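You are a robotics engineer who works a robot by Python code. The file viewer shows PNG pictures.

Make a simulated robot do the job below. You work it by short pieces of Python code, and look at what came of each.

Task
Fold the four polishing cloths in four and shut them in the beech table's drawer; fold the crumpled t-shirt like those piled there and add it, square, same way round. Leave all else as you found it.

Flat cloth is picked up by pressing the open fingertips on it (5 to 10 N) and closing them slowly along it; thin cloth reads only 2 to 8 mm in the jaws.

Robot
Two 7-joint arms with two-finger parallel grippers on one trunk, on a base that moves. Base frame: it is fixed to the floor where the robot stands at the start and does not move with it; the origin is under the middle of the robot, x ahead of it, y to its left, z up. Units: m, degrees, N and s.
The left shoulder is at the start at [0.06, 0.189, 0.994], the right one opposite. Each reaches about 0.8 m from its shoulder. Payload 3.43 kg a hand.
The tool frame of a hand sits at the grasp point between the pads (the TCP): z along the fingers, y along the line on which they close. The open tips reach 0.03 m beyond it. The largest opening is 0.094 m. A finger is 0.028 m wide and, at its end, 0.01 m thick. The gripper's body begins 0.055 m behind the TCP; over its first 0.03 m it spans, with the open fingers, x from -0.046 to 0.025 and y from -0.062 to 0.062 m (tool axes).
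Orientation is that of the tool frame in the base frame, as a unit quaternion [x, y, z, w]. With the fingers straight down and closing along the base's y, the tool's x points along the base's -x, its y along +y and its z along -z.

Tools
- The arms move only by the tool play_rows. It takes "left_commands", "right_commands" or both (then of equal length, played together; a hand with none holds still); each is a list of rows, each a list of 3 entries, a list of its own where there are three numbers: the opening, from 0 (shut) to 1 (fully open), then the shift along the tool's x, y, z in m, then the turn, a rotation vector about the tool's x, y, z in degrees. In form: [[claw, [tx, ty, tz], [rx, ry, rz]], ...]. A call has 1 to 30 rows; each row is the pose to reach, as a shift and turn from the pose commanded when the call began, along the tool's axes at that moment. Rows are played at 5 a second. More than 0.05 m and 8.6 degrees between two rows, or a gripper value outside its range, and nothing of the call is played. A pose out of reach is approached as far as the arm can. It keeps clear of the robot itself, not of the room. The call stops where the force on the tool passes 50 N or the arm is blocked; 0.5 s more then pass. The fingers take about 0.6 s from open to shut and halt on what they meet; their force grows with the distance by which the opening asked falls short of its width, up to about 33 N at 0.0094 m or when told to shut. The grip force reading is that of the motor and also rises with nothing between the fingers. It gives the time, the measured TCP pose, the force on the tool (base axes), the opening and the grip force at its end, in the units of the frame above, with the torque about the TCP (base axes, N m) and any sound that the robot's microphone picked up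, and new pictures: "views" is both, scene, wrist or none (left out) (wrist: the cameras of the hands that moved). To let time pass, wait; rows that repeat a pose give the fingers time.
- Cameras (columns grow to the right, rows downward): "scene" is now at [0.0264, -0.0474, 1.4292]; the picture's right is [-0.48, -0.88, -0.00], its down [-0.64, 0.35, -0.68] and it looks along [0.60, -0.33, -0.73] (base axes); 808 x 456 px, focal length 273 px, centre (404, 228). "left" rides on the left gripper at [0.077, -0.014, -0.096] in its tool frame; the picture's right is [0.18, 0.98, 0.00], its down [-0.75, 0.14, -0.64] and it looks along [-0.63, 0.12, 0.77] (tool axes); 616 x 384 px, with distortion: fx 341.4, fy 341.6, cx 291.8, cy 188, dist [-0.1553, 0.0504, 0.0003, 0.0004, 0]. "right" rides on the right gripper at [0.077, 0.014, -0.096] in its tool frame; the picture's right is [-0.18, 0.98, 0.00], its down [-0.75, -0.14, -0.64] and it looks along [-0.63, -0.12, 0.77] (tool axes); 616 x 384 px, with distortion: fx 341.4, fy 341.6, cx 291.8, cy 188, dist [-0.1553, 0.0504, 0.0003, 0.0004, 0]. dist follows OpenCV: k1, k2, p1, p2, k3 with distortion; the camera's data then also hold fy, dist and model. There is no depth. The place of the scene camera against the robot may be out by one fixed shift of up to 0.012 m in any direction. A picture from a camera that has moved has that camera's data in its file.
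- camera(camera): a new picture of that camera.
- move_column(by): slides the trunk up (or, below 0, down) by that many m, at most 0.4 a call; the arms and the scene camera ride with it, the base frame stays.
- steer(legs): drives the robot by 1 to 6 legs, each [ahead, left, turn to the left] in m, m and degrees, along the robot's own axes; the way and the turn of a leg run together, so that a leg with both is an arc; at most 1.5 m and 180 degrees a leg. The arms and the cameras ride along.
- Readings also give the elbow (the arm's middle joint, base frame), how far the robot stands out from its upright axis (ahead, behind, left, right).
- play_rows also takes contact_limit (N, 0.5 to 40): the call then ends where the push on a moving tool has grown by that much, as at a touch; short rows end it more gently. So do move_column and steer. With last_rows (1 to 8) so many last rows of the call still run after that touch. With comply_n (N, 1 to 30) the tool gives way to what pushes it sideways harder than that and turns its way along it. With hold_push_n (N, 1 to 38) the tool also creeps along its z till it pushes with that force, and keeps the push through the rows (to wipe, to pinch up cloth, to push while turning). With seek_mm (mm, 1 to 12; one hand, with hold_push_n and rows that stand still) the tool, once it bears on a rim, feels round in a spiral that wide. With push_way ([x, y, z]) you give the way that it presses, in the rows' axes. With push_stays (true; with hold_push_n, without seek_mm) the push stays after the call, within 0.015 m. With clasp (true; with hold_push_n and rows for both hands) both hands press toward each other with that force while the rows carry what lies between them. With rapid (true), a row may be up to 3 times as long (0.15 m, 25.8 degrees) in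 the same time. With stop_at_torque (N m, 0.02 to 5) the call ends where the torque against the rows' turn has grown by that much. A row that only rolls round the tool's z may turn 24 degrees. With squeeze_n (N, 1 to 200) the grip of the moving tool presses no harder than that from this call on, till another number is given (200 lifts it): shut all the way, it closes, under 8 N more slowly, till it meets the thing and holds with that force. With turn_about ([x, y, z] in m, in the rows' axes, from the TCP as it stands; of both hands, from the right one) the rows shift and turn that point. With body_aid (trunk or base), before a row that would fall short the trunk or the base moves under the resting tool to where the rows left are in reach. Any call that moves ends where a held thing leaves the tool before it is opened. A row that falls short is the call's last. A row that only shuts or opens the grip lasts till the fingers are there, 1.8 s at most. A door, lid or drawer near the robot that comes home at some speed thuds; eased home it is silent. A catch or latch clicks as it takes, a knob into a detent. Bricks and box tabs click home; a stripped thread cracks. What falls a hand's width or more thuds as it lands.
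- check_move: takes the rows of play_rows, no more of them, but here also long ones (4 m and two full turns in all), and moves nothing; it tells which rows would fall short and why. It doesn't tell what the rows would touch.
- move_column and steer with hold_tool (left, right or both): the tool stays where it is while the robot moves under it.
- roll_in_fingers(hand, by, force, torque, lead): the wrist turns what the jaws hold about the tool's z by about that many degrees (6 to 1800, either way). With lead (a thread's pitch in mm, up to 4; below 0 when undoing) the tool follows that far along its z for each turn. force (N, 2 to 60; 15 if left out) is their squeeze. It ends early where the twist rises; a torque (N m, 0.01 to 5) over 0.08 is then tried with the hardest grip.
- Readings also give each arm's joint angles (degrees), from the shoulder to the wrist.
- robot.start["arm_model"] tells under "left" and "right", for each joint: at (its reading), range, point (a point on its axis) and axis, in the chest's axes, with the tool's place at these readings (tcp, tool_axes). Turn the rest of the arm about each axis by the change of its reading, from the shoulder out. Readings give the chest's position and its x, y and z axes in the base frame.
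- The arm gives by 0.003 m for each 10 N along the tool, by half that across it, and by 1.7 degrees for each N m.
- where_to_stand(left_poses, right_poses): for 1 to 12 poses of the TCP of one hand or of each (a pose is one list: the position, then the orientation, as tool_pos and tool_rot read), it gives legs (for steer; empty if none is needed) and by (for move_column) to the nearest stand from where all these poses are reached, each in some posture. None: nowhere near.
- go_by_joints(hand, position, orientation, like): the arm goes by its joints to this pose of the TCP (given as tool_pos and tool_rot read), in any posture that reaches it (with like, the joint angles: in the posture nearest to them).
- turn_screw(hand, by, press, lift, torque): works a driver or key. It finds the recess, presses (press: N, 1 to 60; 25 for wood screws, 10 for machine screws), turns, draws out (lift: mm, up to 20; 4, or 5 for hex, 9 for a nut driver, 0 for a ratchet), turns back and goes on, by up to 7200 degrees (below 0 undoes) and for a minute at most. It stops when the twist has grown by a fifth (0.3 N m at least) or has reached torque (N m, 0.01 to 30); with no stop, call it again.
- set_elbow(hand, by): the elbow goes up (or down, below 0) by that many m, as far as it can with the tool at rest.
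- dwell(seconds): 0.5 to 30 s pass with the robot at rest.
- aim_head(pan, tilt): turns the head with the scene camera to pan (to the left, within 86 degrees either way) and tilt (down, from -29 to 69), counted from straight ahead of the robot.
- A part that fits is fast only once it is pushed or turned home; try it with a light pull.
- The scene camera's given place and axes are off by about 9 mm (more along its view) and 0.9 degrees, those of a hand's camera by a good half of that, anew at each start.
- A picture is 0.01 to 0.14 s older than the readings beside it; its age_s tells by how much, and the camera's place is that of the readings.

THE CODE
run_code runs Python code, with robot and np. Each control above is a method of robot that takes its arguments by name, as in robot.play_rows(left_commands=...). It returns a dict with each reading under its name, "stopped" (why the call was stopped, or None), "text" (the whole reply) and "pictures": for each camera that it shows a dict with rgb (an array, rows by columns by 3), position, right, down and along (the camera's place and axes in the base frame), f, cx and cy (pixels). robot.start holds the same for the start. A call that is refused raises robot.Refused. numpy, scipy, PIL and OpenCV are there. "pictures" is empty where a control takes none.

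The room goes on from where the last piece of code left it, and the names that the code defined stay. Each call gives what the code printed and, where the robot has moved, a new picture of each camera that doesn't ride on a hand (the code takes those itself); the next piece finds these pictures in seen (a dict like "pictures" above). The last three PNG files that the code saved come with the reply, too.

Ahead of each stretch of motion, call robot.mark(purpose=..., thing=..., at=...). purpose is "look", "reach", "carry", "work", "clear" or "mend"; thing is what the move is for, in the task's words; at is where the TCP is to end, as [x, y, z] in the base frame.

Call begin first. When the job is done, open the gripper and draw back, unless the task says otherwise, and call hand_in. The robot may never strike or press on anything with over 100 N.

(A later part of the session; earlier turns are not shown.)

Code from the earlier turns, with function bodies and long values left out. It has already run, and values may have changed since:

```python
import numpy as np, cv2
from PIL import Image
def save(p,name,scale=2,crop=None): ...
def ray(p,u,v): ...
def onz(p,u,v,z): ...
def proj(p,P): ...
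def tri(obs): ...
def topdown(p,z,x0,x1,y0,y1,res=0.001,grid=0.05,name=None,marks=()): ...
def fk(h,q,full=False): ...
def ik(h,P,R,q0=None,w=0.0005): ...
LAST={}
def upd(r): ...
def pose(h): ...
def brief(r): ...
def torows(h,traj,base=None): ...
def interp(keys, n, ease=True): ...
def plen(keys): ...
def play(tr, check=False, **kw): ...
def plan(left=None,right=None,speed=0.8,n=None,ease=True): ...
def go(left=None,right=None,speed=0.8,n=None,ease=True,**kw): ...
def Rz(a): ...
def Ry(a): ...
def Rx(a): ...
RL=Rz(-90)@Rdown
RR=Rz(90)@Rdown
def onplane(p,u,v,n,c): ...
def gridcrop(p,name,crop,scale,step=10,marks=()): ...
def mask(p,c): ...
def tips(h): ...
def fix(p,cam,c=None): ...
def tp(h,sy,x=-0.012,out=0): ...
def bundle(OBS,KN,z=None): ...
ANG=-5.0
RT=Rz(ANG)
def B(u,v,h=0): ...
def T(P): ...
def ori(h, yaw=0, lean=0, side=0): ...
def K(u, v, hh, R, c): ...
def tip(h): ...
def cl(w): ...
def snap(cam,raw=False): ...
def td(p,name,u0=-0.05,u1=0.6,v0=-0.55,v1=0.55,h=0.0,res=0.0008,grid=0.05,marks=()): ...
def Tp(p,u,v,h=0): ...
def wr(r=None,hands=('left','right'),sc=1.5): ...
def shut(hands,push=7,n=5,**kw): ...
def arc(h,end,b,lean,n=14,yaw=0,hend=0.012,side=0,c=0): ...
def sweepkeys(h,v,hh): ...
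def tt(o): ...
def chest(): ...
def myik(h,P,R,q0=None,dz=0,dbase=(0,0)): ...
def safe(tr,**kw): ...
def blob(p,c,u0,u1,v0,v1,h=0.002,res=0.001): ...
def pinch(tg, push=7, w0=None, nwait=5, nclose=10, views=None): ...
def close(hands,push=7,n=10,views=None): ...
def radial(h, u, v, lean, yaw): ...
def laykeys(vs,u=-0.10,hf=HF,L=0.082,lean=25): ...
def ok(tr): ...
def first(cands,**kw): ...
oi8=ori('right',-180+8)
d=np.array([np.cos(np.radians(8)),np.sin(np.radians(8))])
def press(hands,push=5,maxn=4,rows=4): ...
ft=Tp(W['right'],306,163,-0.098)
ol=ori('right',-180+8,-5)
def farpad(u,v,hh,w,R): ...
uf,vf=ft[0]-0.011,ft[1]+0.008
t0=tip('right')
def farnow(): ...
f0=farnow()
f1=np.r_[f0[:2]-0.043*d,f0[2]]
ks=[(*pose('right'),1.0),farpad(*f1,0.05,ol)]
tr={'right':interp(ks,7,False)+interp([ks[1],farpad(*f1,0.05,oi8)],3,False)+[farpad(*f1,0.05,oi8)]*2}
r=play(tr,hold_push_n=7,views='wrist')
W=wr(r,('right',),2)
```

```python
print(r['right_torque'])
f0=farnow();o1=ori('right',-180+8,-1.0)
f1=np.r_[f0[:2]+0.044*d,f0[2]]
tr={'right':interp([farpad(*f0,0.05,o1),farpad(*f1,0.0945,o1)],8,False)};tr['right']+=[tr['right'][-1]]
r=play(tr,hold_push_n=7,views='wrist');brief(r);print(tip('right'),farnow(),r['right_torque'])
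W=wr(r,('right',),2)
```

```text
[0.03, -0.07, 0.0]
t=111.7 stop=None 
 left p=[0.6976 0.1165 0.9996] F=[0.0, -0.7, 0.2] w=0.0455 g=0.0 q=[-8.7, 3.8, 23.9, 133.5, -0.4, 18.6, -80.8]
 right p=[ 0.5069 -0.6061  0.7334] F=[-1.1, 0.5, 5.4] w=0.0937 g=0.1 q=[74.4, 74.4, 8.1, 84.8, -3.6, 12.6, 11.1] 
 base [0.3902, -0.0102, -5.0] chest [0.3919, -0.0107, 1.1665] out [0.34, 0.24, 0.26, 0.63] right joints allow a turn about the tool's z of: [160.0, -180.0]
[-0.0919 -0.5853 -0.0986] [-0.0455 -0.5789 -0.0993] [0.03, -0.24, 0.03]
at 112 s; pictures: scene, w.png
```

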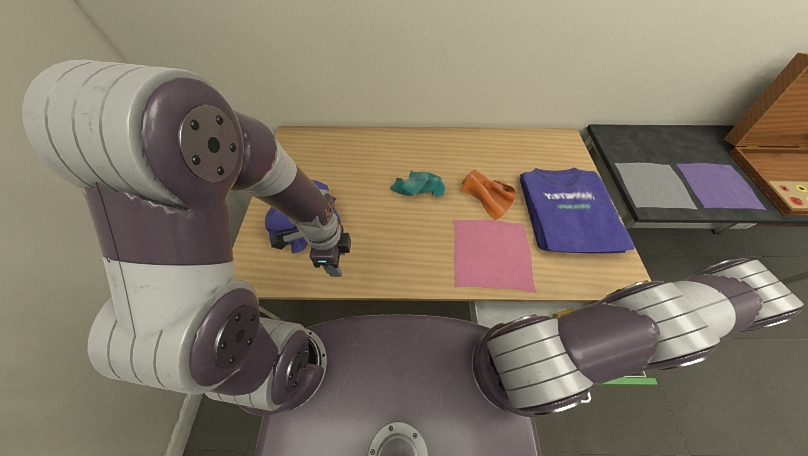

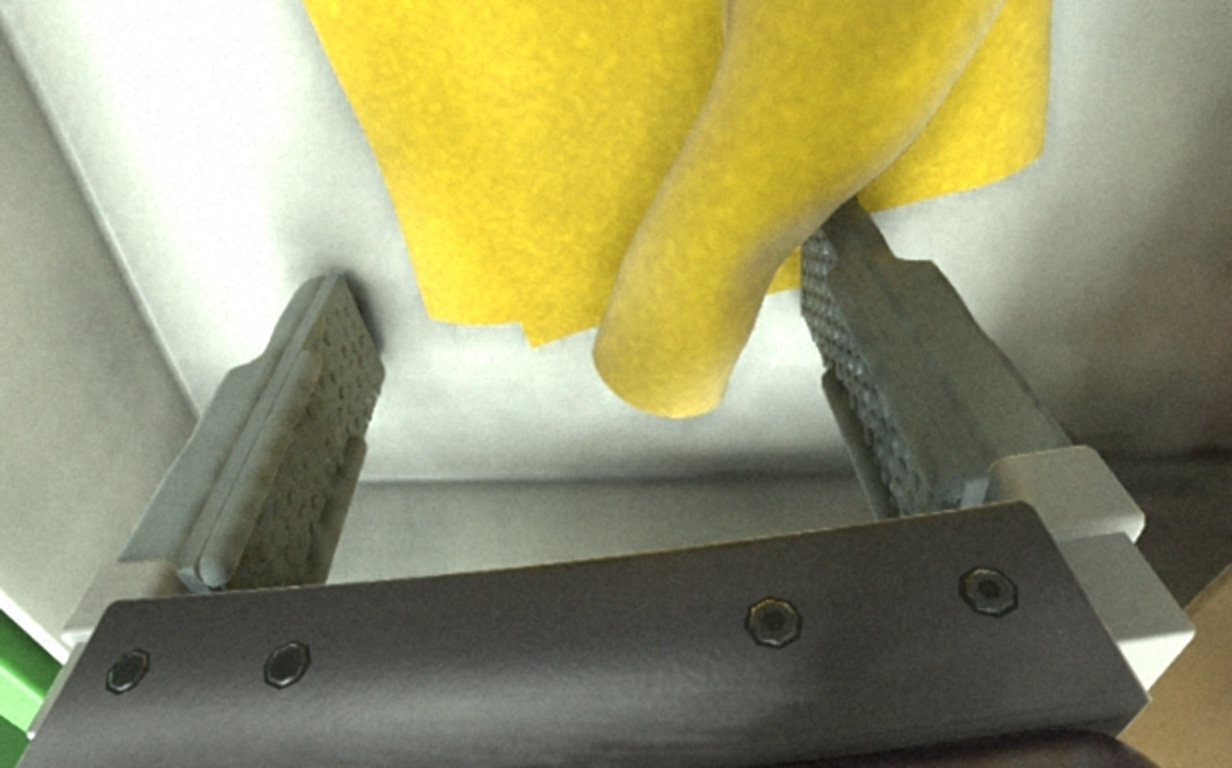

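```python
robot.mark(purpose="clear",thing="yellow polishing cloth",at=list(B(0.0,-0.5,0.15)))
oD=ori('right',-90);oDL=ori('left',90)
r=first([plan(right=[K(-0.095,-0.585,-0.03,oi8,cl(.08)),K(-0.09,-0.57,0.06,ori('right',-160),cl(.05)),K(0.06,-0.45,0.13,oD,cl(.042))],left=[K(0.12,0.17,0.14,oDL,cl(.042))])])
# dry tests, relative to the present stand (robot u=-0.26, v=0)
def test(left=None,right=None):
    g,t=ok(plan(left,right,n=25));print(g,'' if g else t[:400])
for half,al in[(0.036,11),(0.036,15),(0.036,20),(0.04,12)]:
    print(half,al,end=' ')
    test([K(0.2,0.1,0.1,ori('left',0,0,-al),0),K(0.2,half,0.01,ori('left',0,0,-al),0)],[K(0.2,-0.1,0.1,ori('right',0,0,al),0),K(0.2,-half,0.01,ori('right',0,0,al),0)])
for dv in(0,0.04,0.08):
    print('fore-aft',dv,end=' ')
    test([K(0.31,dv+0.08,0.1,oDL,0),K(0.31,dv,0.01,oDL,0)],[K(0.11,dv-0.08,0.1,oD,0),K(0.11,dv,0.01,oD,0)])
```

```text
variant 0
t=116.7 stop=None 
 left p=[0.7834 0.1279 0.9718] F=[-0.3, -0.5, -0.1] w=0.0426 g=0.0 q=[-3.0, 18.4, 23.0, 115.8, 0.0, 22.8, 2.7]
 right p=[ 0.6707 -0.4838  0.9597] F=[-0.1, 0.2, -0.1] w=0.0399 g=0.0 q=[44.9, 33.4, 7.8, 113.7, -0.3, 24.9, -44.3] 
 base [0.3902, -0.0102, -5.0] chest [0.3929, -0.0108, 1.1663] out [0.42, 0.24, 0.26, 0.5] left joints allow a turn about the tool's z of: [170.0, -170.0] right joints allow a turn about the tool's z of: [210.0, -130.0]
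tips [0.1198 0.1701 0.1398] [ 0.061  -0.4492  0.1277]
0.036 11 True 
0.036 15 True 
0.036 20 True 
0.04 12 True 
fore-aft 0 True 
fore-aft 0.04 True 
fore-aft 0.08 True
at 117 s; pictures: scene
```

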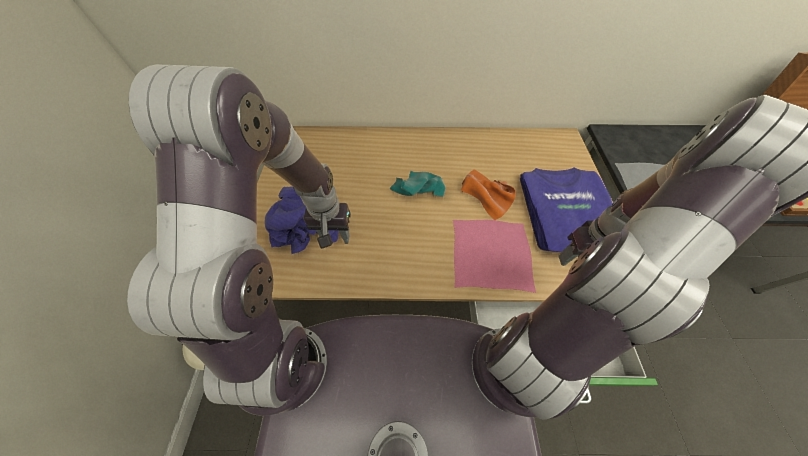

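```python
for half,al in[(0.015,0),(0.036,0),(0.036,6),(0.05,0),(0.036,9)]:
    print(half,al,end=' ')
    test([K(0.2,0.1,0.1,ori('left',0,0,-al),0),K(0.2,half,0.01,ori('left',0,0,-al),0)],[K(0.2,-0.1,0.1,ori('right',0,0,al),0),K(0.2,-half,0.01,ori('right',0,0,al),0)])
for xr in(0.2,0.24,0.28):
  for le in(0,15):
    print('drawer',xr,le,end=' ')
    u=-0.26+xr
    test([K(0.15,0.036,0.1,ori('left',0,0,-12),0),K(u,0.036,-0.08,ori('left',0,le,-12),0)],[K(0.15,-0.036,0.1,ori('right',0,0,12),0),K(u,-0.036,-0.08,ori('right',0,le,12),0)])
```

```text
0.015 0 False left hand would fall short: row 24 (row 24: the arm would meet the other arm; short by 0.011 m and 0.0 degrees; another posture of the arm reaches the last pose; with body_aid the robot looks for a place from which the rows are in reach)
right hand would fall short: row 24 (row 24: the arm would meet the other arm; short by 0.011 m and 0.0 degrees; another posture of the arm reaches the last pose;
0.036 0 True 
0.036 6 True 
0.05 0 True 
0.036 9 True 
drawer 0.2 0 False left hand would fall short: row 23, 24, 25 (row 23: joint 3, 7 at its end (1 is at the shoulder); short by 0.011 m and 1.0 degrees; another posture of the arm reaches the last pose; with body_aid the robot looks for a place from which the rows are in reach)
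right hand would fall short: row 23, 24, 25 (row 23: joint 3, 7 at its end (1 is at the shoulder); short by 0.008 m and 0.0 degrees; another p
drawer 0.2 15 False left hand would fall short: row 21, 22, 23, 24, 25 (row 21: joint 3, 7 at its end (1 is at the shoulder); short by 0.029 m and 2.0 degrees; no clear posture reaches the last pose from here; it does with the base -0.071 m ahead and 0.071 to the left; it does with the tool turned by [2.0, 15.0, -3.0] degrees about the base axes; with body_aid the robot looks for a place from which the rows are in re
drawer 0.24 0 False left hand would fall short: row 25 (row 25: joint 3, 7 at its end (1 is at the shoulder); short by 0.021 m and 0.0 degrees; another posture of the arm reaches the last pose; with body_aid the robot looks for a place from which the rows are in reach)
right hand would fall short: row 25 (row 25: joint 3, 7 at its end (1 is at the shoulder); short by 0.017 m and 0.0 degrees; another posture of the ar
drawer 0.24 15 False left hand would fall short: row 21, 22, 23, 24, 25 (row 21: joint 3, 7 at its end (1 is at the shoulder); short by 0.008 m and 1.0 degrees; the last pose is in reach with the trunk moved by 0.05 m; with body_aid the robot looks for a place from which the rows are in reach)
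right hand would fall short: row 21, 22, 23, 24, 25 (row 21: joint 3, 7 at its end (1 is at the shoulder); short by 0.005 m an
drawer 0.28 0 True 
drawer 0.28 15 False left hand would fall short: row 22, 23, 24, 25 (row 22: joint 3, 7 at its end (1 is at the shoulder); short by 0.015 m and 1.0 degrees; another posture of the arm reaches the last pose; with body_aid the robot looks for a place from which the rows are in reach)
right hand would fall short: row 22, 23, 24, 25 (row 22: joint 3, 7 at its end (1 is at the shoulder); short by 0.011 m and 1.0 degrees; a
at 117 s; pictures: scene
```

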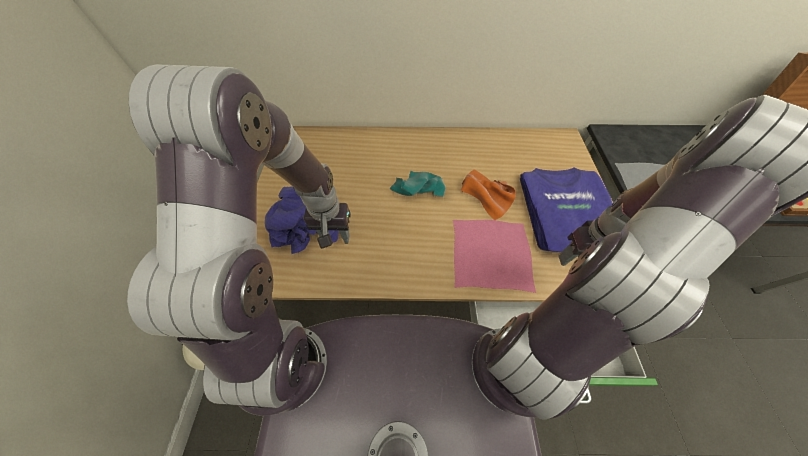

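```python
def rob():
    x,y,hd=LAST['robot x, y, heading'];p=T([x,y,0]);return np.array([p[0],p[1],hd-ANG])
def drive(u,v,hd=0,**kw):
    p=rob();dd=Rz(-p[2])[:2,:2]@(np.array([u,v])-p[:2]);turn=hd-p[2]
    if abs(turn)<0.6: turn=0
    r=upd(robot.steer(legs=[[float(dd[0]),float(dd[1]),float(turn)]],**kw));print('stopped',r['stopped'],'rob',rob());return r
robot.mark(purpose="reach",thing="pink polishing cloth",at=list(B(0.25,-0.3,0.03)))
r=drive(-0.32,-0.29);brief(r)
S=snap('scene');td(S,'t.png',-0.1,0.6,-0.8,0.1,res=0.0007);Pk=blob(S,'pink',-0.02,0.32,-0.48,-0.12)
```

```text
stopped None rob [-0.3187 -0.2892  0.2   ]
t=119.2 stop=None 
 left p=[ 0.6982 -0.1552  0.9719] F=[-0.1, -0.3, 0.1] w=0.0426 g=0.0 q=[-3.0, 18.4, 23.0, 115.8, 0.0, 22.8, 2.8]
 right p=[ 0.5858 -0.7677  0.9595] F=[0.0, 0.3, 0.0] w=0.0399 g=0.0 q=[45.0, 33.6, 7.7, 113.3, -0.3, 25.4, -44.5] 
 base [0.3064, -0.2914, -4.8] chest [0.3076, -0.2942, 1.1664] out [0.42, 0.25, 0.26, 0.5]
pink centroid [ 0.1492 -0.2909] rect [ 0.1495 -0.292   0.2415  0.2381 -4.3045] area 0.0534 {'FL': array([ 0.269, -0.184], dtype=float32), 'FR': array([ 0.25 , -0.411], dtype=float32), 'NL': array([ 0.038, -0.165], dtype=float32), 'NR': array([ 0.023, -0.394], dtype=float32)}
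at 119 s; pictures: scene, t.png
```

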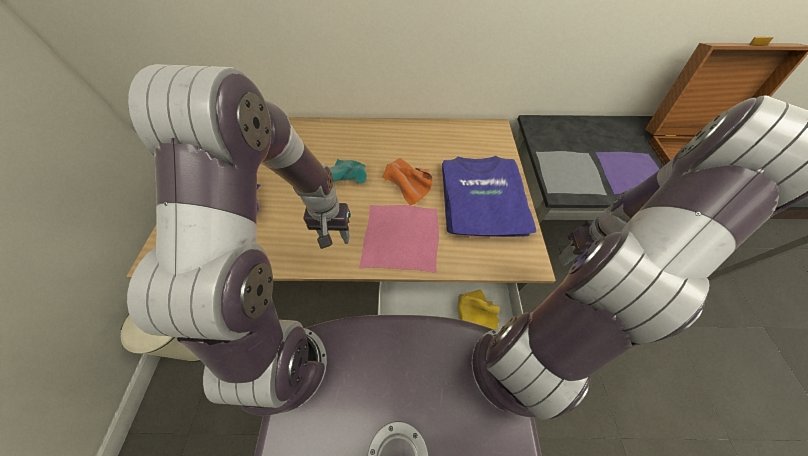

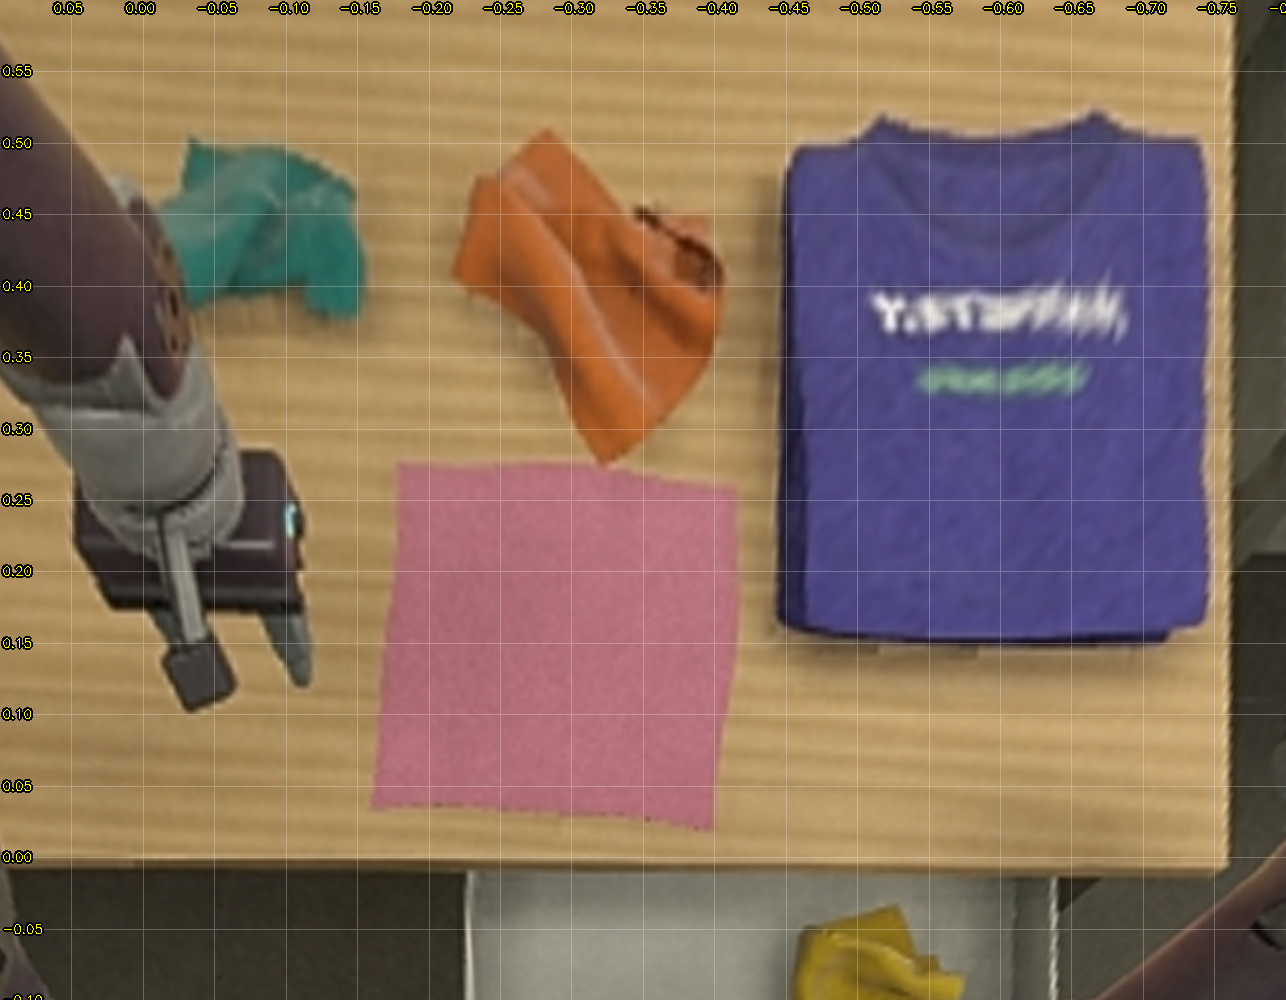

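```python
def armpts(h,q):
    c,A=chest();P,R,pts=fk(h,q,True);W_=lambda p:c+A@p
    out=[]
    for a,b,rad in[(pts[2],pts[3],0.06),(pts[3],pts[4],0.05),(pts[4],pts[5],0.04),(pts[5],P-0.07*R[:,2],0.04)]:
        out+=[(W_(a+(b-a)*t),rad) for t in np.linspace(0,1,7)]
    out+=[(W_(P+R@np.array(x_)),rad) for x_,rad in[([0.077,0,-0.096],0.025),([-0.01,0.035,-0.075],0.036),([-0.01,-0.035,-0.075],0.036),([-0.01,0,-0.075],0.036),([0,0,-0.02],0.025),([0,0,0.015],0.016)]]
    return out
def gap(kl,kr):
    ql=myik('left',kl[0],kl[1])[0];qr=myik('right',kr[0],kr[1])[0]
    A_,B_=armpts('left',ql),armpts('right',qr)
    return round(min(np.linalg.norm(a-b)-ra-rb for a,ra in A_ for b,rb in B_),3),ql,qr
yw=-4.1;pF=np.array([0.250,-0.2955]);pN=np.array([0.055,-0.2815])
oF,oN=ori('left',90+yw),ori('right',-90+yw)
print(gap(K(*pF,0.01,oF,0),K(*pN,0.01,oN,0)))
c=cl(0.042)
r=first([plan(left=[K(0.2,-0.22,0.08,oF,c),K(*pF,0.03,oF,c),K(*pF,0.014,oF,c)],right=[K(0.05,-0.5,0.11,oN,c),K(0.055,-0.32,0.05,oN,c),K(*pN,0.014,oN,c)])],views='wrist')
if r: W=wr(r)
```

```text
(np.float64(-0.017), array([-21.,  77.,   2.,  52.,   0.,  49.,  17.]), array([-32.,  51.,  13., 104.,  -0.,  12.,  37.]))
0 left hand would fall short: row 15 (row 15: the arm would meet the other arm; short by 0.008 m and 0.0 degrees; another posture of the arm reaches the last pose; with body_aid the robot looks for a place from which the rows are in reach)
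NOT PLAYED
at 119 s; pictures: scene
```

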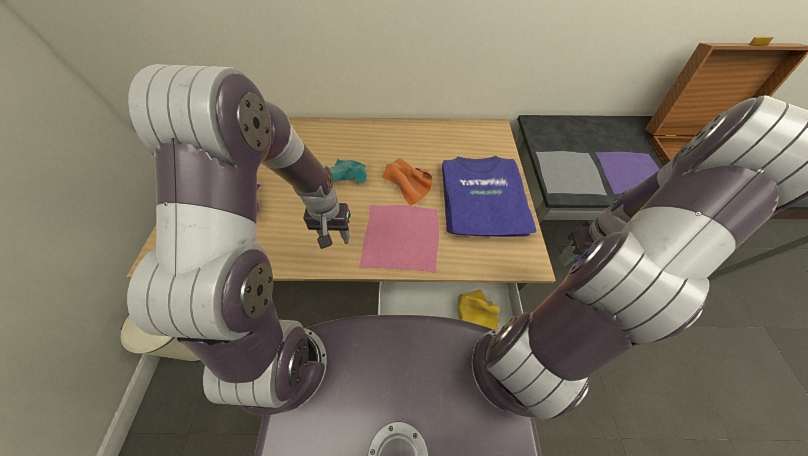

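```python
def pair(c,half,ang,hh,out=0,lean=0,claw=0):
    # two hands on a line through c; ang=0: side by side (left hand at +v); jaws close across the line; out: outward lean; lean: fingers point to the line's front
    e=Rz(ang)@np.array([0,1,0.])
    Rl=RT@Rz(ang)@Ry(-lean)@Rx(-out)@RL;Rr=RT@Rz(ang)@Ry(-lean)@Rx(out)@RR
    return K(c[0]+half*e[0],c[1]+half*e[1],hh,Rl,claw),K(c[0]-half*e[0],c[1]-half*e[1],hh,Rr,claw)
for le in(10,20):
    print('near lean',le,gap(K(*pF,0.01,oF,0),K(*pN,0.01,ori('right',-90+yw,le),0)))
for ang in(0,-30,-45,-60,45):
    print('wide',ang,gap(*pair((0.15,-0.29),0.097,ang,0.01)))
    print('close',ang,gap(*pair((0.15,-0.29),0.037,ang,0.01,13)))
```

```text
near lean 10 (np.float64(-0.023), array([-21.,  77.,   2.,  52.,   0.,  49.,  17.]), array([-36.,  54.,   5., 117.,  56.,  -7., -16.]))
near lean 20 (np.float64(-0.024), array([-21.,  77.,   2.,  52.,   0.,  49.,  17.]), array([-40.,  45.,  24., 111.,  40., -20.,   5.]))
wide 0 (np.float64(0.096), array([-13.,  51.,  20.,  87.,   0.,  22., -78.]), array([-13.,  57.,   8.,  94.,  -0.,  20., -77.]))
close 0 (np.float64(0.034), array([ -13.,   61.,    3.,   97., -142.,  -21.,   67.]), array([ -14.,   52.,   22.,   85.,   34.,   23., -108.]))
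wide -30 (np.float64(0.104), array([ -13.,   59.,   14.,   76.,    0.,   31., -107.]), array([-16.,  52.,  13., 103.,  -0.,  13., -43.]))
close -30 (np.float64(0.027), array([ -14.,   64.,    6.,   81., -158.,  -35.,   55.]), array([-17.,  36.,  46.,  78.,  41.,  14., -82.]))
wide -45 (np.float64(0.083), array([ -14.,   64.,   10.,   70.,    0.,   36., -121.]), array([-20.,  50.,  14., 106.,  -0.,  10., -25.]))
close -45 (np.float64(0.022), array([ -15.,   67.,    5.,   74., -163.,  -42.,   46.]), array([-20.,  32.,  50.,  78.,  38.,   9., -62.]))
wide -60 (np.float64(0.05), array([ -16.,   68.,    8.,   64.,    0.,   40., -134.]), array([-24.,  49.,  15., 107.,  -0.,   9.,  -6.]))
close -60 (np.float64(0.033), array([ -16.,   67.,   10.,   64.,   13.,   49., -143.]), array([-24.,  36.,  43.,  86.,  29.,   3., -35.]))
wide 45 (np.float64(0.09), array([-19.,  43.,  27.,  98.,   0.,  12., -26.]), array([ -14.,   68.,    1.,   76.,   -0.,   35., -121.]))
close 45 (np.float64(0.025), array([-20.,  59.,  -2., 113., -63.,  -6.,  38.]), array([ -15.,   68.,    3.,   75.,   17.,   42., -133.]))
at 119 s; pictures: none, as the robot has not moved
```

```python
cP=np.array([0.148,-0.291]);c=cl(0.042)
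kl,kr=pair(cP,0.097,-4.1,0.016,claw=c);kl2,kr2=pair(cP,0.11,-4.1,0.06,claw=c)
robot.mark(purpose="reach",thing="pink polishing cloth, middle line",at=list(kl[0]))
r=first([plan(left=[kl2,kl],right=[K(0.08,-0.5,0.12,ori('right',-30),c),kr2,kr])],views='wrist')
def both_td(W,u0,u1,v0,v1,res=0.0005,h=0.002,name='t.png'):
    ims=[]
    for k in W:
        td(W[k],'tmp.jpg',u0,u1,v0,v1,h,res,marks=[tip('left'),tip('right')]);ims.append(np.array(Image.open('tmp.jpg')))
    Image.fromarray(np.concatenate(ims,1)).save(name)
if r: W=wr(r);both_td(W,-0.02,0.32,-0.46,-0.12,0.0004)
```

```text
variant 0
t=123.9 stop=None 
 left p=[ 0.7869 -0.2378  0.8483] F=[-0.1, -0.4, 0.3] w=0.0426 g=0.1 q=[-12.7, 49.6, 21.4, 85.5, 0.2, 23.5, -81.5]
 right p=[ 0.7555 -0.4293  0.8475] F=[0.1, 0.3, 0.3] w=0.0399 g=0.0 q=[-13.1, 53.0, 12.2, 95.5, -0.7, 19.3, -72.4] 
 base [0.3063, -0.2914, -4.8] chest [0.3092, -0.2924, 1.1662] out [0.52, 0.25, 0.27, 0.27] left joints allow a turn about the tool's z of: [90.0, -250.0] right joints allow a turn about the tool's z of: [240.0, -100.0]
tips [ 0.1553 -0.1939  0.0163] [ 0.1407 -0.3875  0.0155]
at 124 s; pictures: scene, w.png, t.png
```

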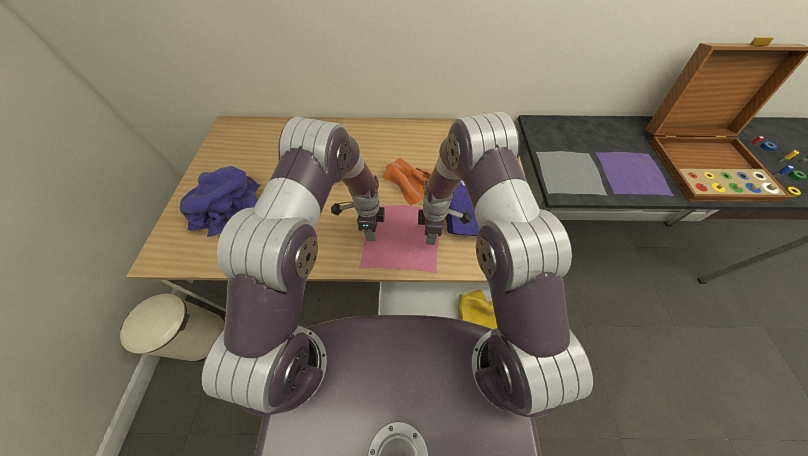

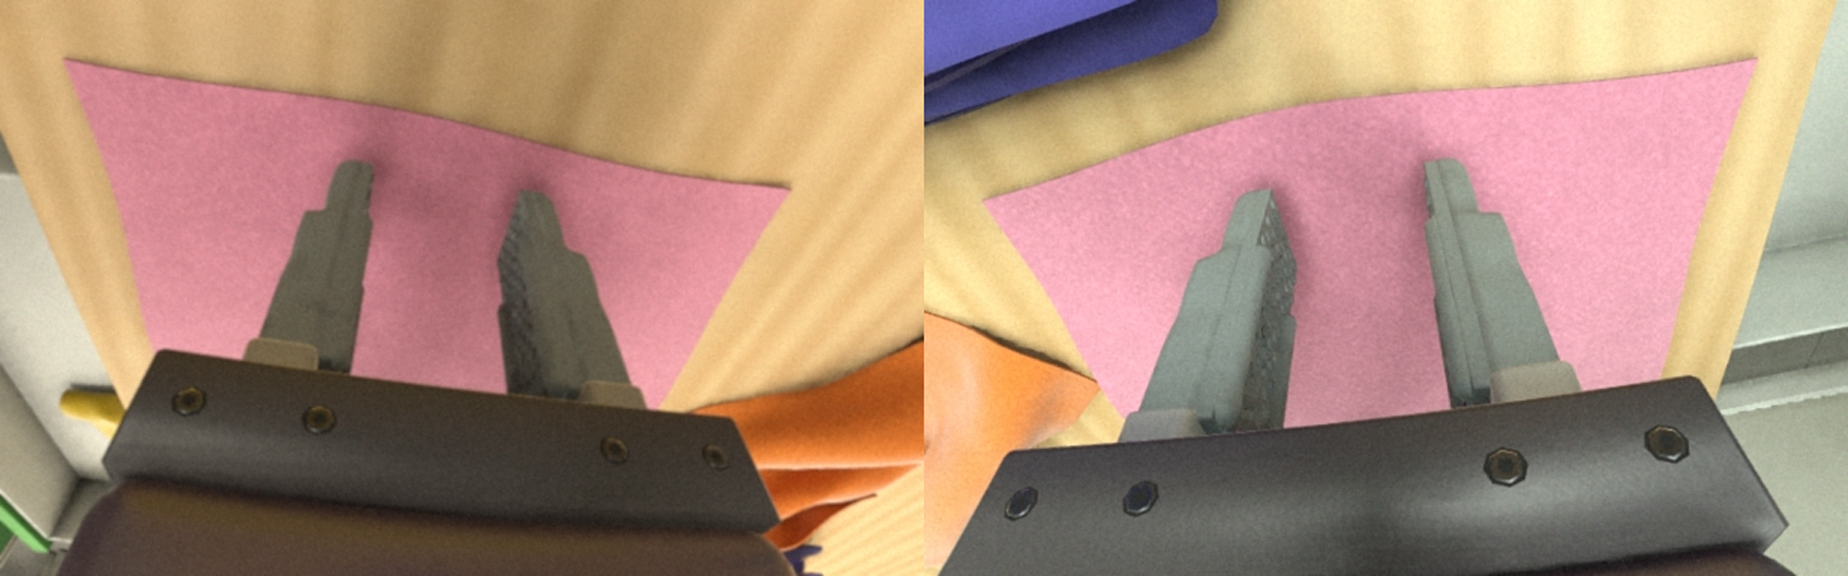

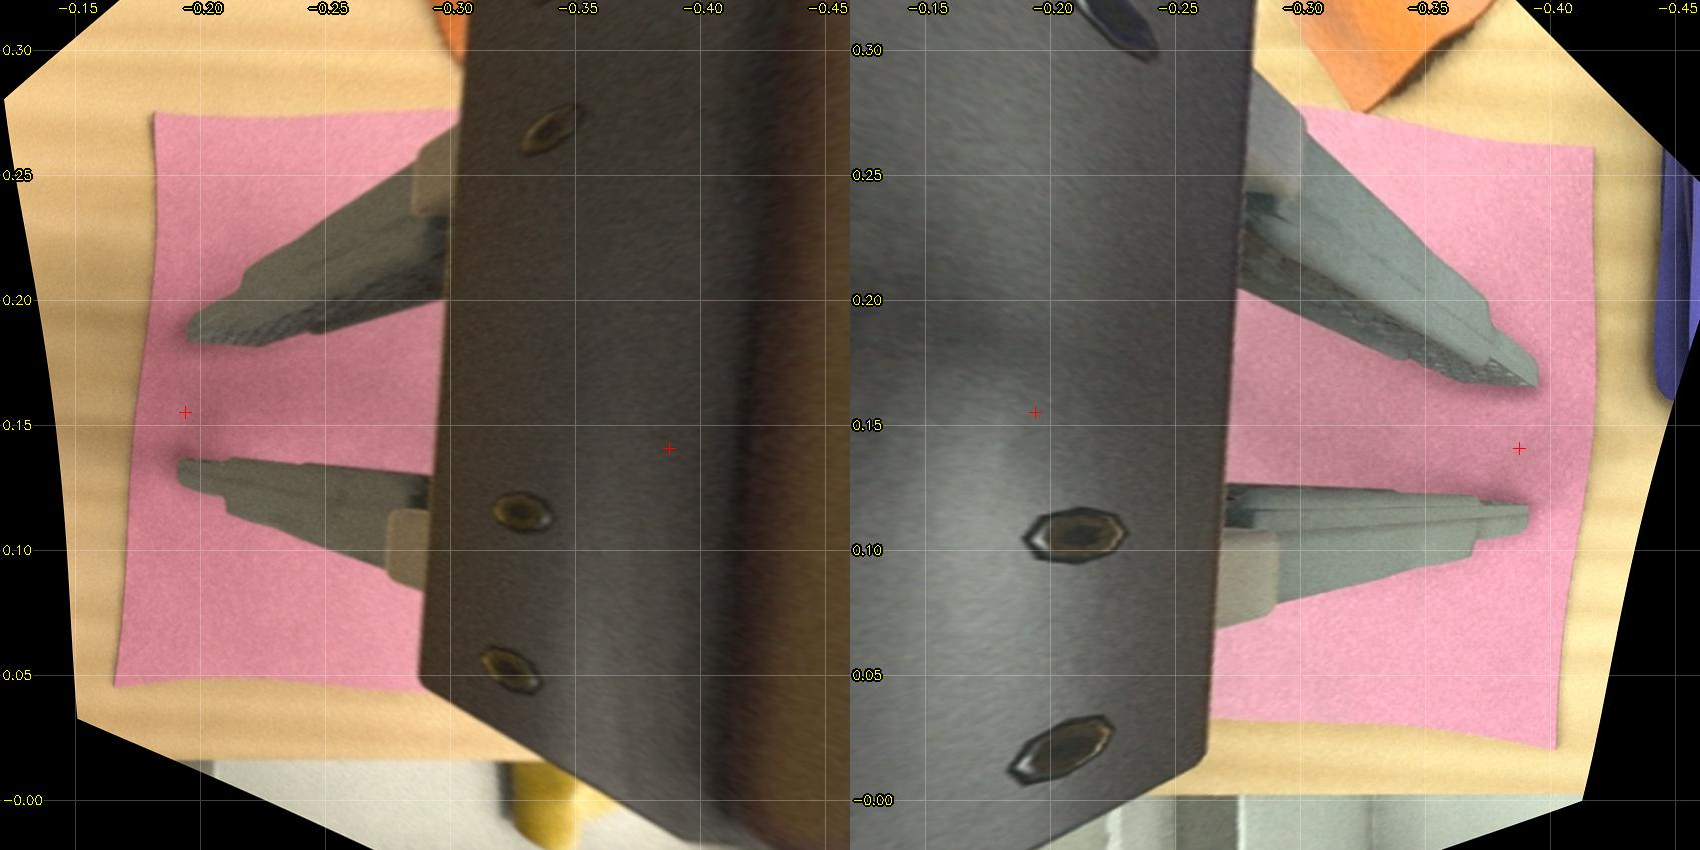

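```python
r=pinch({'left':(0.1585,-0.196,0.005,kl[1]),'right':(0.141,-0.392,0.005,kr[1])},nclose=7,views='wrist')
W=wr(r);print(tip('left'),tip('right'))
```

```text
pressed {'left': (array([ 0.1593, -0.1959,  0.0012]), [0.7, 0.4, 7.7]), 'right': (array([ 0.1414, -0.3919,  0.0005]), [-0.5, 0.4, 7.7])}
t=138.1 stop=None 
 left p=[ 0.7907 -0.2401  0.8333] F=[-0.2, 0.1, 4.3] w=0.0026 g=12.3 q=[-12.9, 52.7, 21.2, 82.7, -0.6, 23.5, -80.5]
 right p=[ 0.7558 -0.4343  0.8325] F=[-0.7, 0.2, 8.0] w=0.0023 g=33.0 q=[-12.3, 55.2, 12.9, 93.9, -0.4, 17.8, -73.1] 
 base [0.3063, -0.2914, -4.8] chest [0.3079, -0.2921, 1.1664] out [0.53, 0.25, 0.27, 0.27] left joints allow a turn about the tool's z of: [90.0, -250.0] right joints allow a turn about the tool's z of: [240.0, -100.0]
[ 0.1593 -0.1957  0.0013] [ 0.1415 -0.3924  0.0005]
at 138 s; pictures: scene, w.png
```

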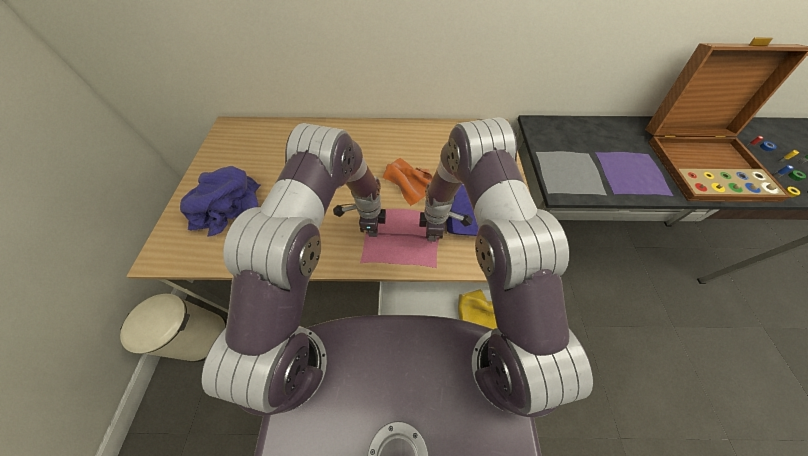

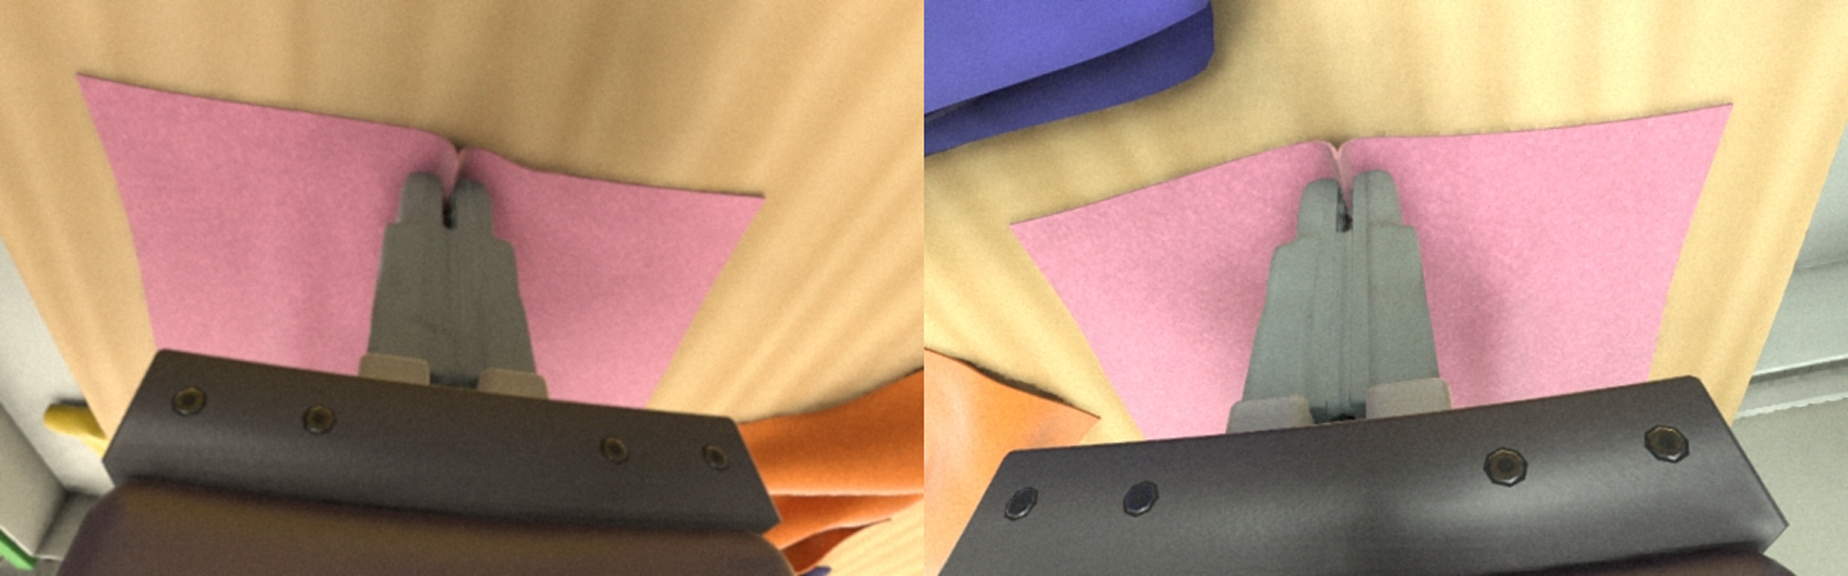

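```python
def pairpath(keys,n,ease=True):
    # keys rows: u,v,half,ang,h,out,lean,claw
    keys=np.array(keys,float);d=[]
    for a,b in zip(keys[:-1],keys[1:]):
        A_,B_=pair(a[:2],*a[2:]),pair(b[:2],*b[2:]);d.append(max(plen([A_[0],B_[0]]),plen([A_[1],B_[1]]),0.05))
    s=np.r_[0,np.cumsum(d)]
    if n is None: n=int(np.ceil(s[-1]*1.2/0.8))
    s/=s[-1];t=np.arange(1,n+1)/n
    if ease:t=0.6*t+0.4*(3*t*t-2*t**3)
    rows=[np.array([np.interp(x,s,keys[:,k]) for k in range(8)]) for x in t]
    ps=[pair(a[:2],*a[2:]) for a in rows]
    return {'left':[p[0] for p in ps],'right':[p[1] for p in ps]}
def cat(*trs): return {h:sum([t[h] for t in trs],[]) for h in trs[0]}
def pairnow():
    a,b=tip('left'),tip('right');dd=a-b
    return [*((a+b)[:2]/2),np.linalg.norm(dd[:2])/2,np.degrees(np.arctan2(-dd[0],dd[1])),(a[2]+b[2])/2]
def laypair(C,half,ang,h0=0.0,L=0.10,out=0,l0=5,l1=12,hend=0.014):
    f=Rz(ang)[:2,0];S_=np.array(C)+(L-0.015)*f
    return [[*(S_-s*f),half,ang,h0+hh,out,le,0] for s,hh,le in[(0,L+0.012,l0),(0.025,L-0.012,l0),(0.07,L*0.5,(l0+l1)/2),(L+0.025,hend,l1)]]
pn=pairnow();print(pn);hf=pn[2]-0.0005
robot.mark(purpose="work",thing="pink polishing cloth, first fold",at=list(B(0.05,-0.24,0.04)))
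def mk(ang,l0,l1,C=(0.14,-0.28)):
    lk=laypair(C,hf,ang,l0=l0,l1=l1)
    return cat(pairpath([pn+[0,0,0],[pn[0],pn[1],hf,pn[3],0.06,0,0,0],[pn[0]+0.01,pn[1]+0.015,hf,pn[3]+10,0.118,0,0,0],lk[0]],16),pairpath(lk,11,False))
r=first([mk(45,8,12),mk(45,8,0),mk(45,0,0,(0.13,-0.29)),mk(40,5,5)],views='both')
if r: W=wr(r);td(fix(r['pictures']['scene'],'scene'),'t.png',-0.02,0.36,-0.5,-0.05,res=0.0005)
```

```text
[np.float64(0.15040104723667191), np.float64(-0.29406643387207393), np.float64(0.09875491441948843), np.float64(-5.145142795217967), np.float64(0.0009002702959473032)]
variant 0
t=144.1 stop=None 
 left p=[ 0.6656 -0.2764  0.8433] F=[0.4, -1.0, 0.5] w=0.0026 g=12.4 q=[-32.9, 21.0, 61.8, 84.1, -49.1, 15.3, 35.5]
 right p=[ 0.7916 -0.4274  0.8424] F=[-0.5, 0.7, 0.3] w=0.0023 g=32.8 q=[-9.4, 50.1, 21.5, 88.2, 33.3, 12.7, -157.6] 
 base [0.3063, -0.2914, -4.8] chest [0.3088, -0.2926, 1.1665] out [0.55, 0.25, 0.28, 0.26] left joints allow a turn about the tool's z of: [270.0, -160.0] right joints allow a turn about the tool's z of: [340.0, -20.0]
tips [ 0.0423 -0.2387  0.0119] [ 0.1808 -0.378   0.011 ]
at 144 s; pictures: scene, w.png, t.png
```

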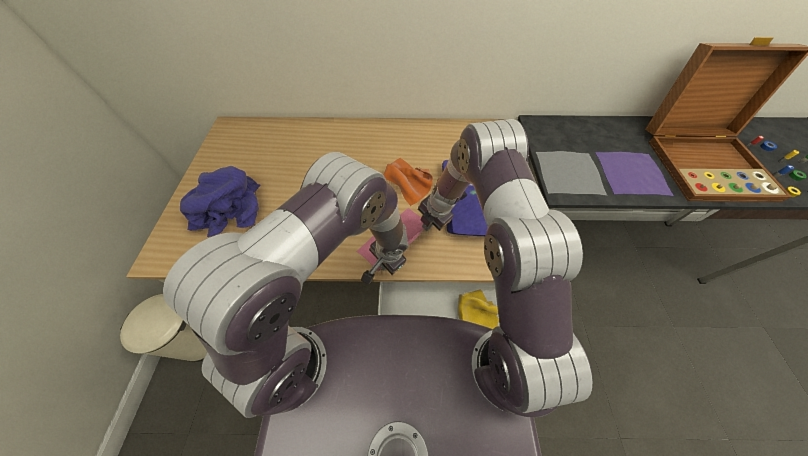

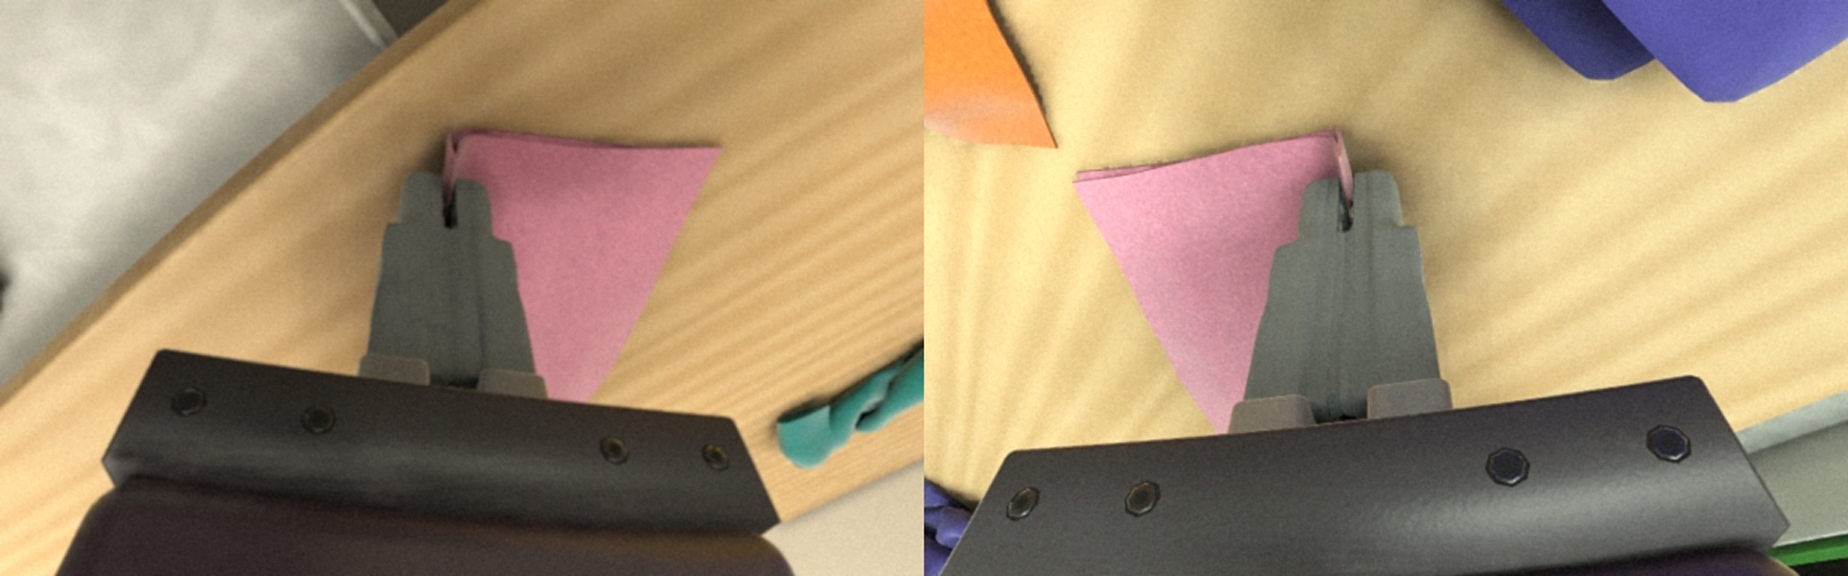

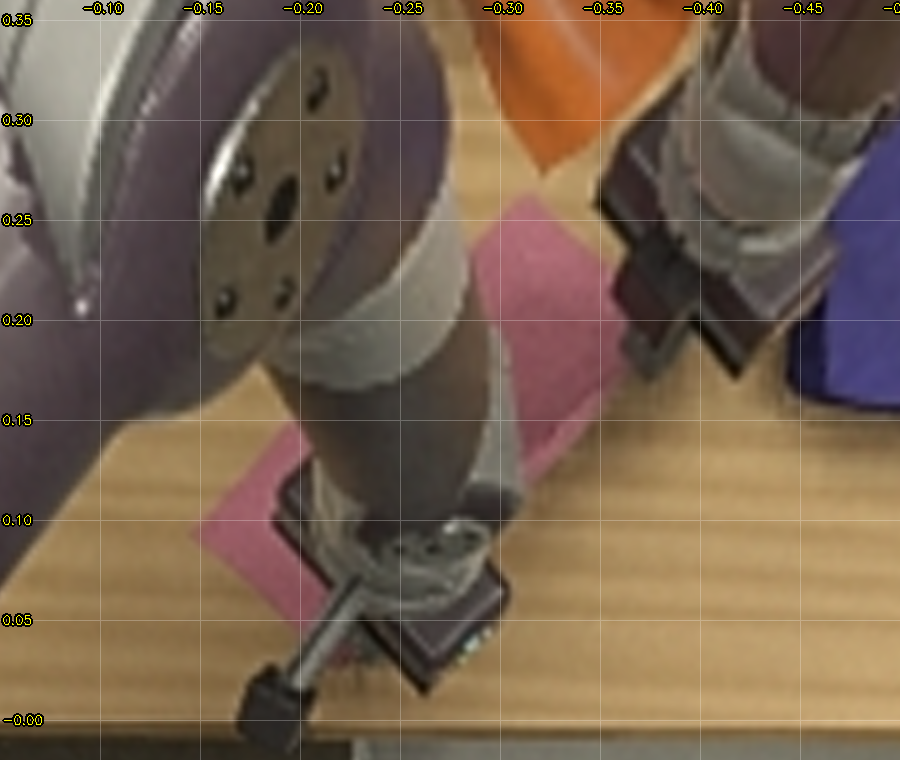

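```python
pn=pairnow();f=Rz(45)[:2,0];C=np.array([0.136,-0.2725]);c=cl(0.042)
robot.mark(purpose="reach",thing="pink polishing cloth, second fold line",at=list(B(0.16,-0.245,0.03)))
def rel_and_turn(C,a0,a1,l1=12,hmid=0.075,hend=0.022,out=13,half=0.037):
    pn=pairnow();f=Rz(a0)[:2,0];p=np.array(pn[:2])
    return cat(pairpath([pn+[0,l1,0],[*(p-0.004*f),pn[2],a0,pn[4]+0.006,0,l1,c]],3,False),
      pairpath([[*(p-0.004*f),pn[2],a0,pn[4]+0.006,0,l1,c],[*(p-0.015*f),pn[2],a0-5*np.sign(a0-a1),0.05,0,5,c],[*C,0.075,(a0+a1)/2,hmid,0,0,c],[*C,half+0.012,a1,0.055,out*0.7,0,c],[*C,half,a1,hend,out,0,c]],22))
def mingap(tr,step=3):
    return min(gap(tr['left'][i],tr['right'][i])[0] for i in list(range(0,len(tr['left']),step))+[-1])
tr=rel_and_turn(C,45,-45);print(mingap(tr))
r=first([tr],views='wrist')
if r: W=wr(r);both_td(W,-0.02,0.32,-0.46,-0.12,0.0004)
```

```text
0.031
variant 0
t=150.1 stop=None 
 left p=[ 0.7934 -0.2855  0.8529] F=[0.2, -0.3, 0.3] w=0.0409 g=0.1 q=[-13.2, 59.5, 10.5, 79.1, 17.7, 38.7, -136.2]
 right p=[ 0.7269 -0.3423  0.8541] F=[0.0, 0.2, 0.4] w=0.0403 g=0.0 q=[-23.5, 32.4, 44.0, 87.2, 50.0, 6.2, -70.8] 
 base [0.3063, -0.2914, -4.8] chest [0.3091, -0.2922, 1.1665] out [0.57, 0.25, 0.27, 0.28] left joints allow a turn about the tool's z of: [30.0, -300.0] right joints allow a turn about the tool's z of: [320.0, -140.0]
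tips [ 0.1613 -0.2456  0.0217] [ 0.1095 -0.2983  0.0229]
at 150 s; pictures: scene, w.png, t.png
```

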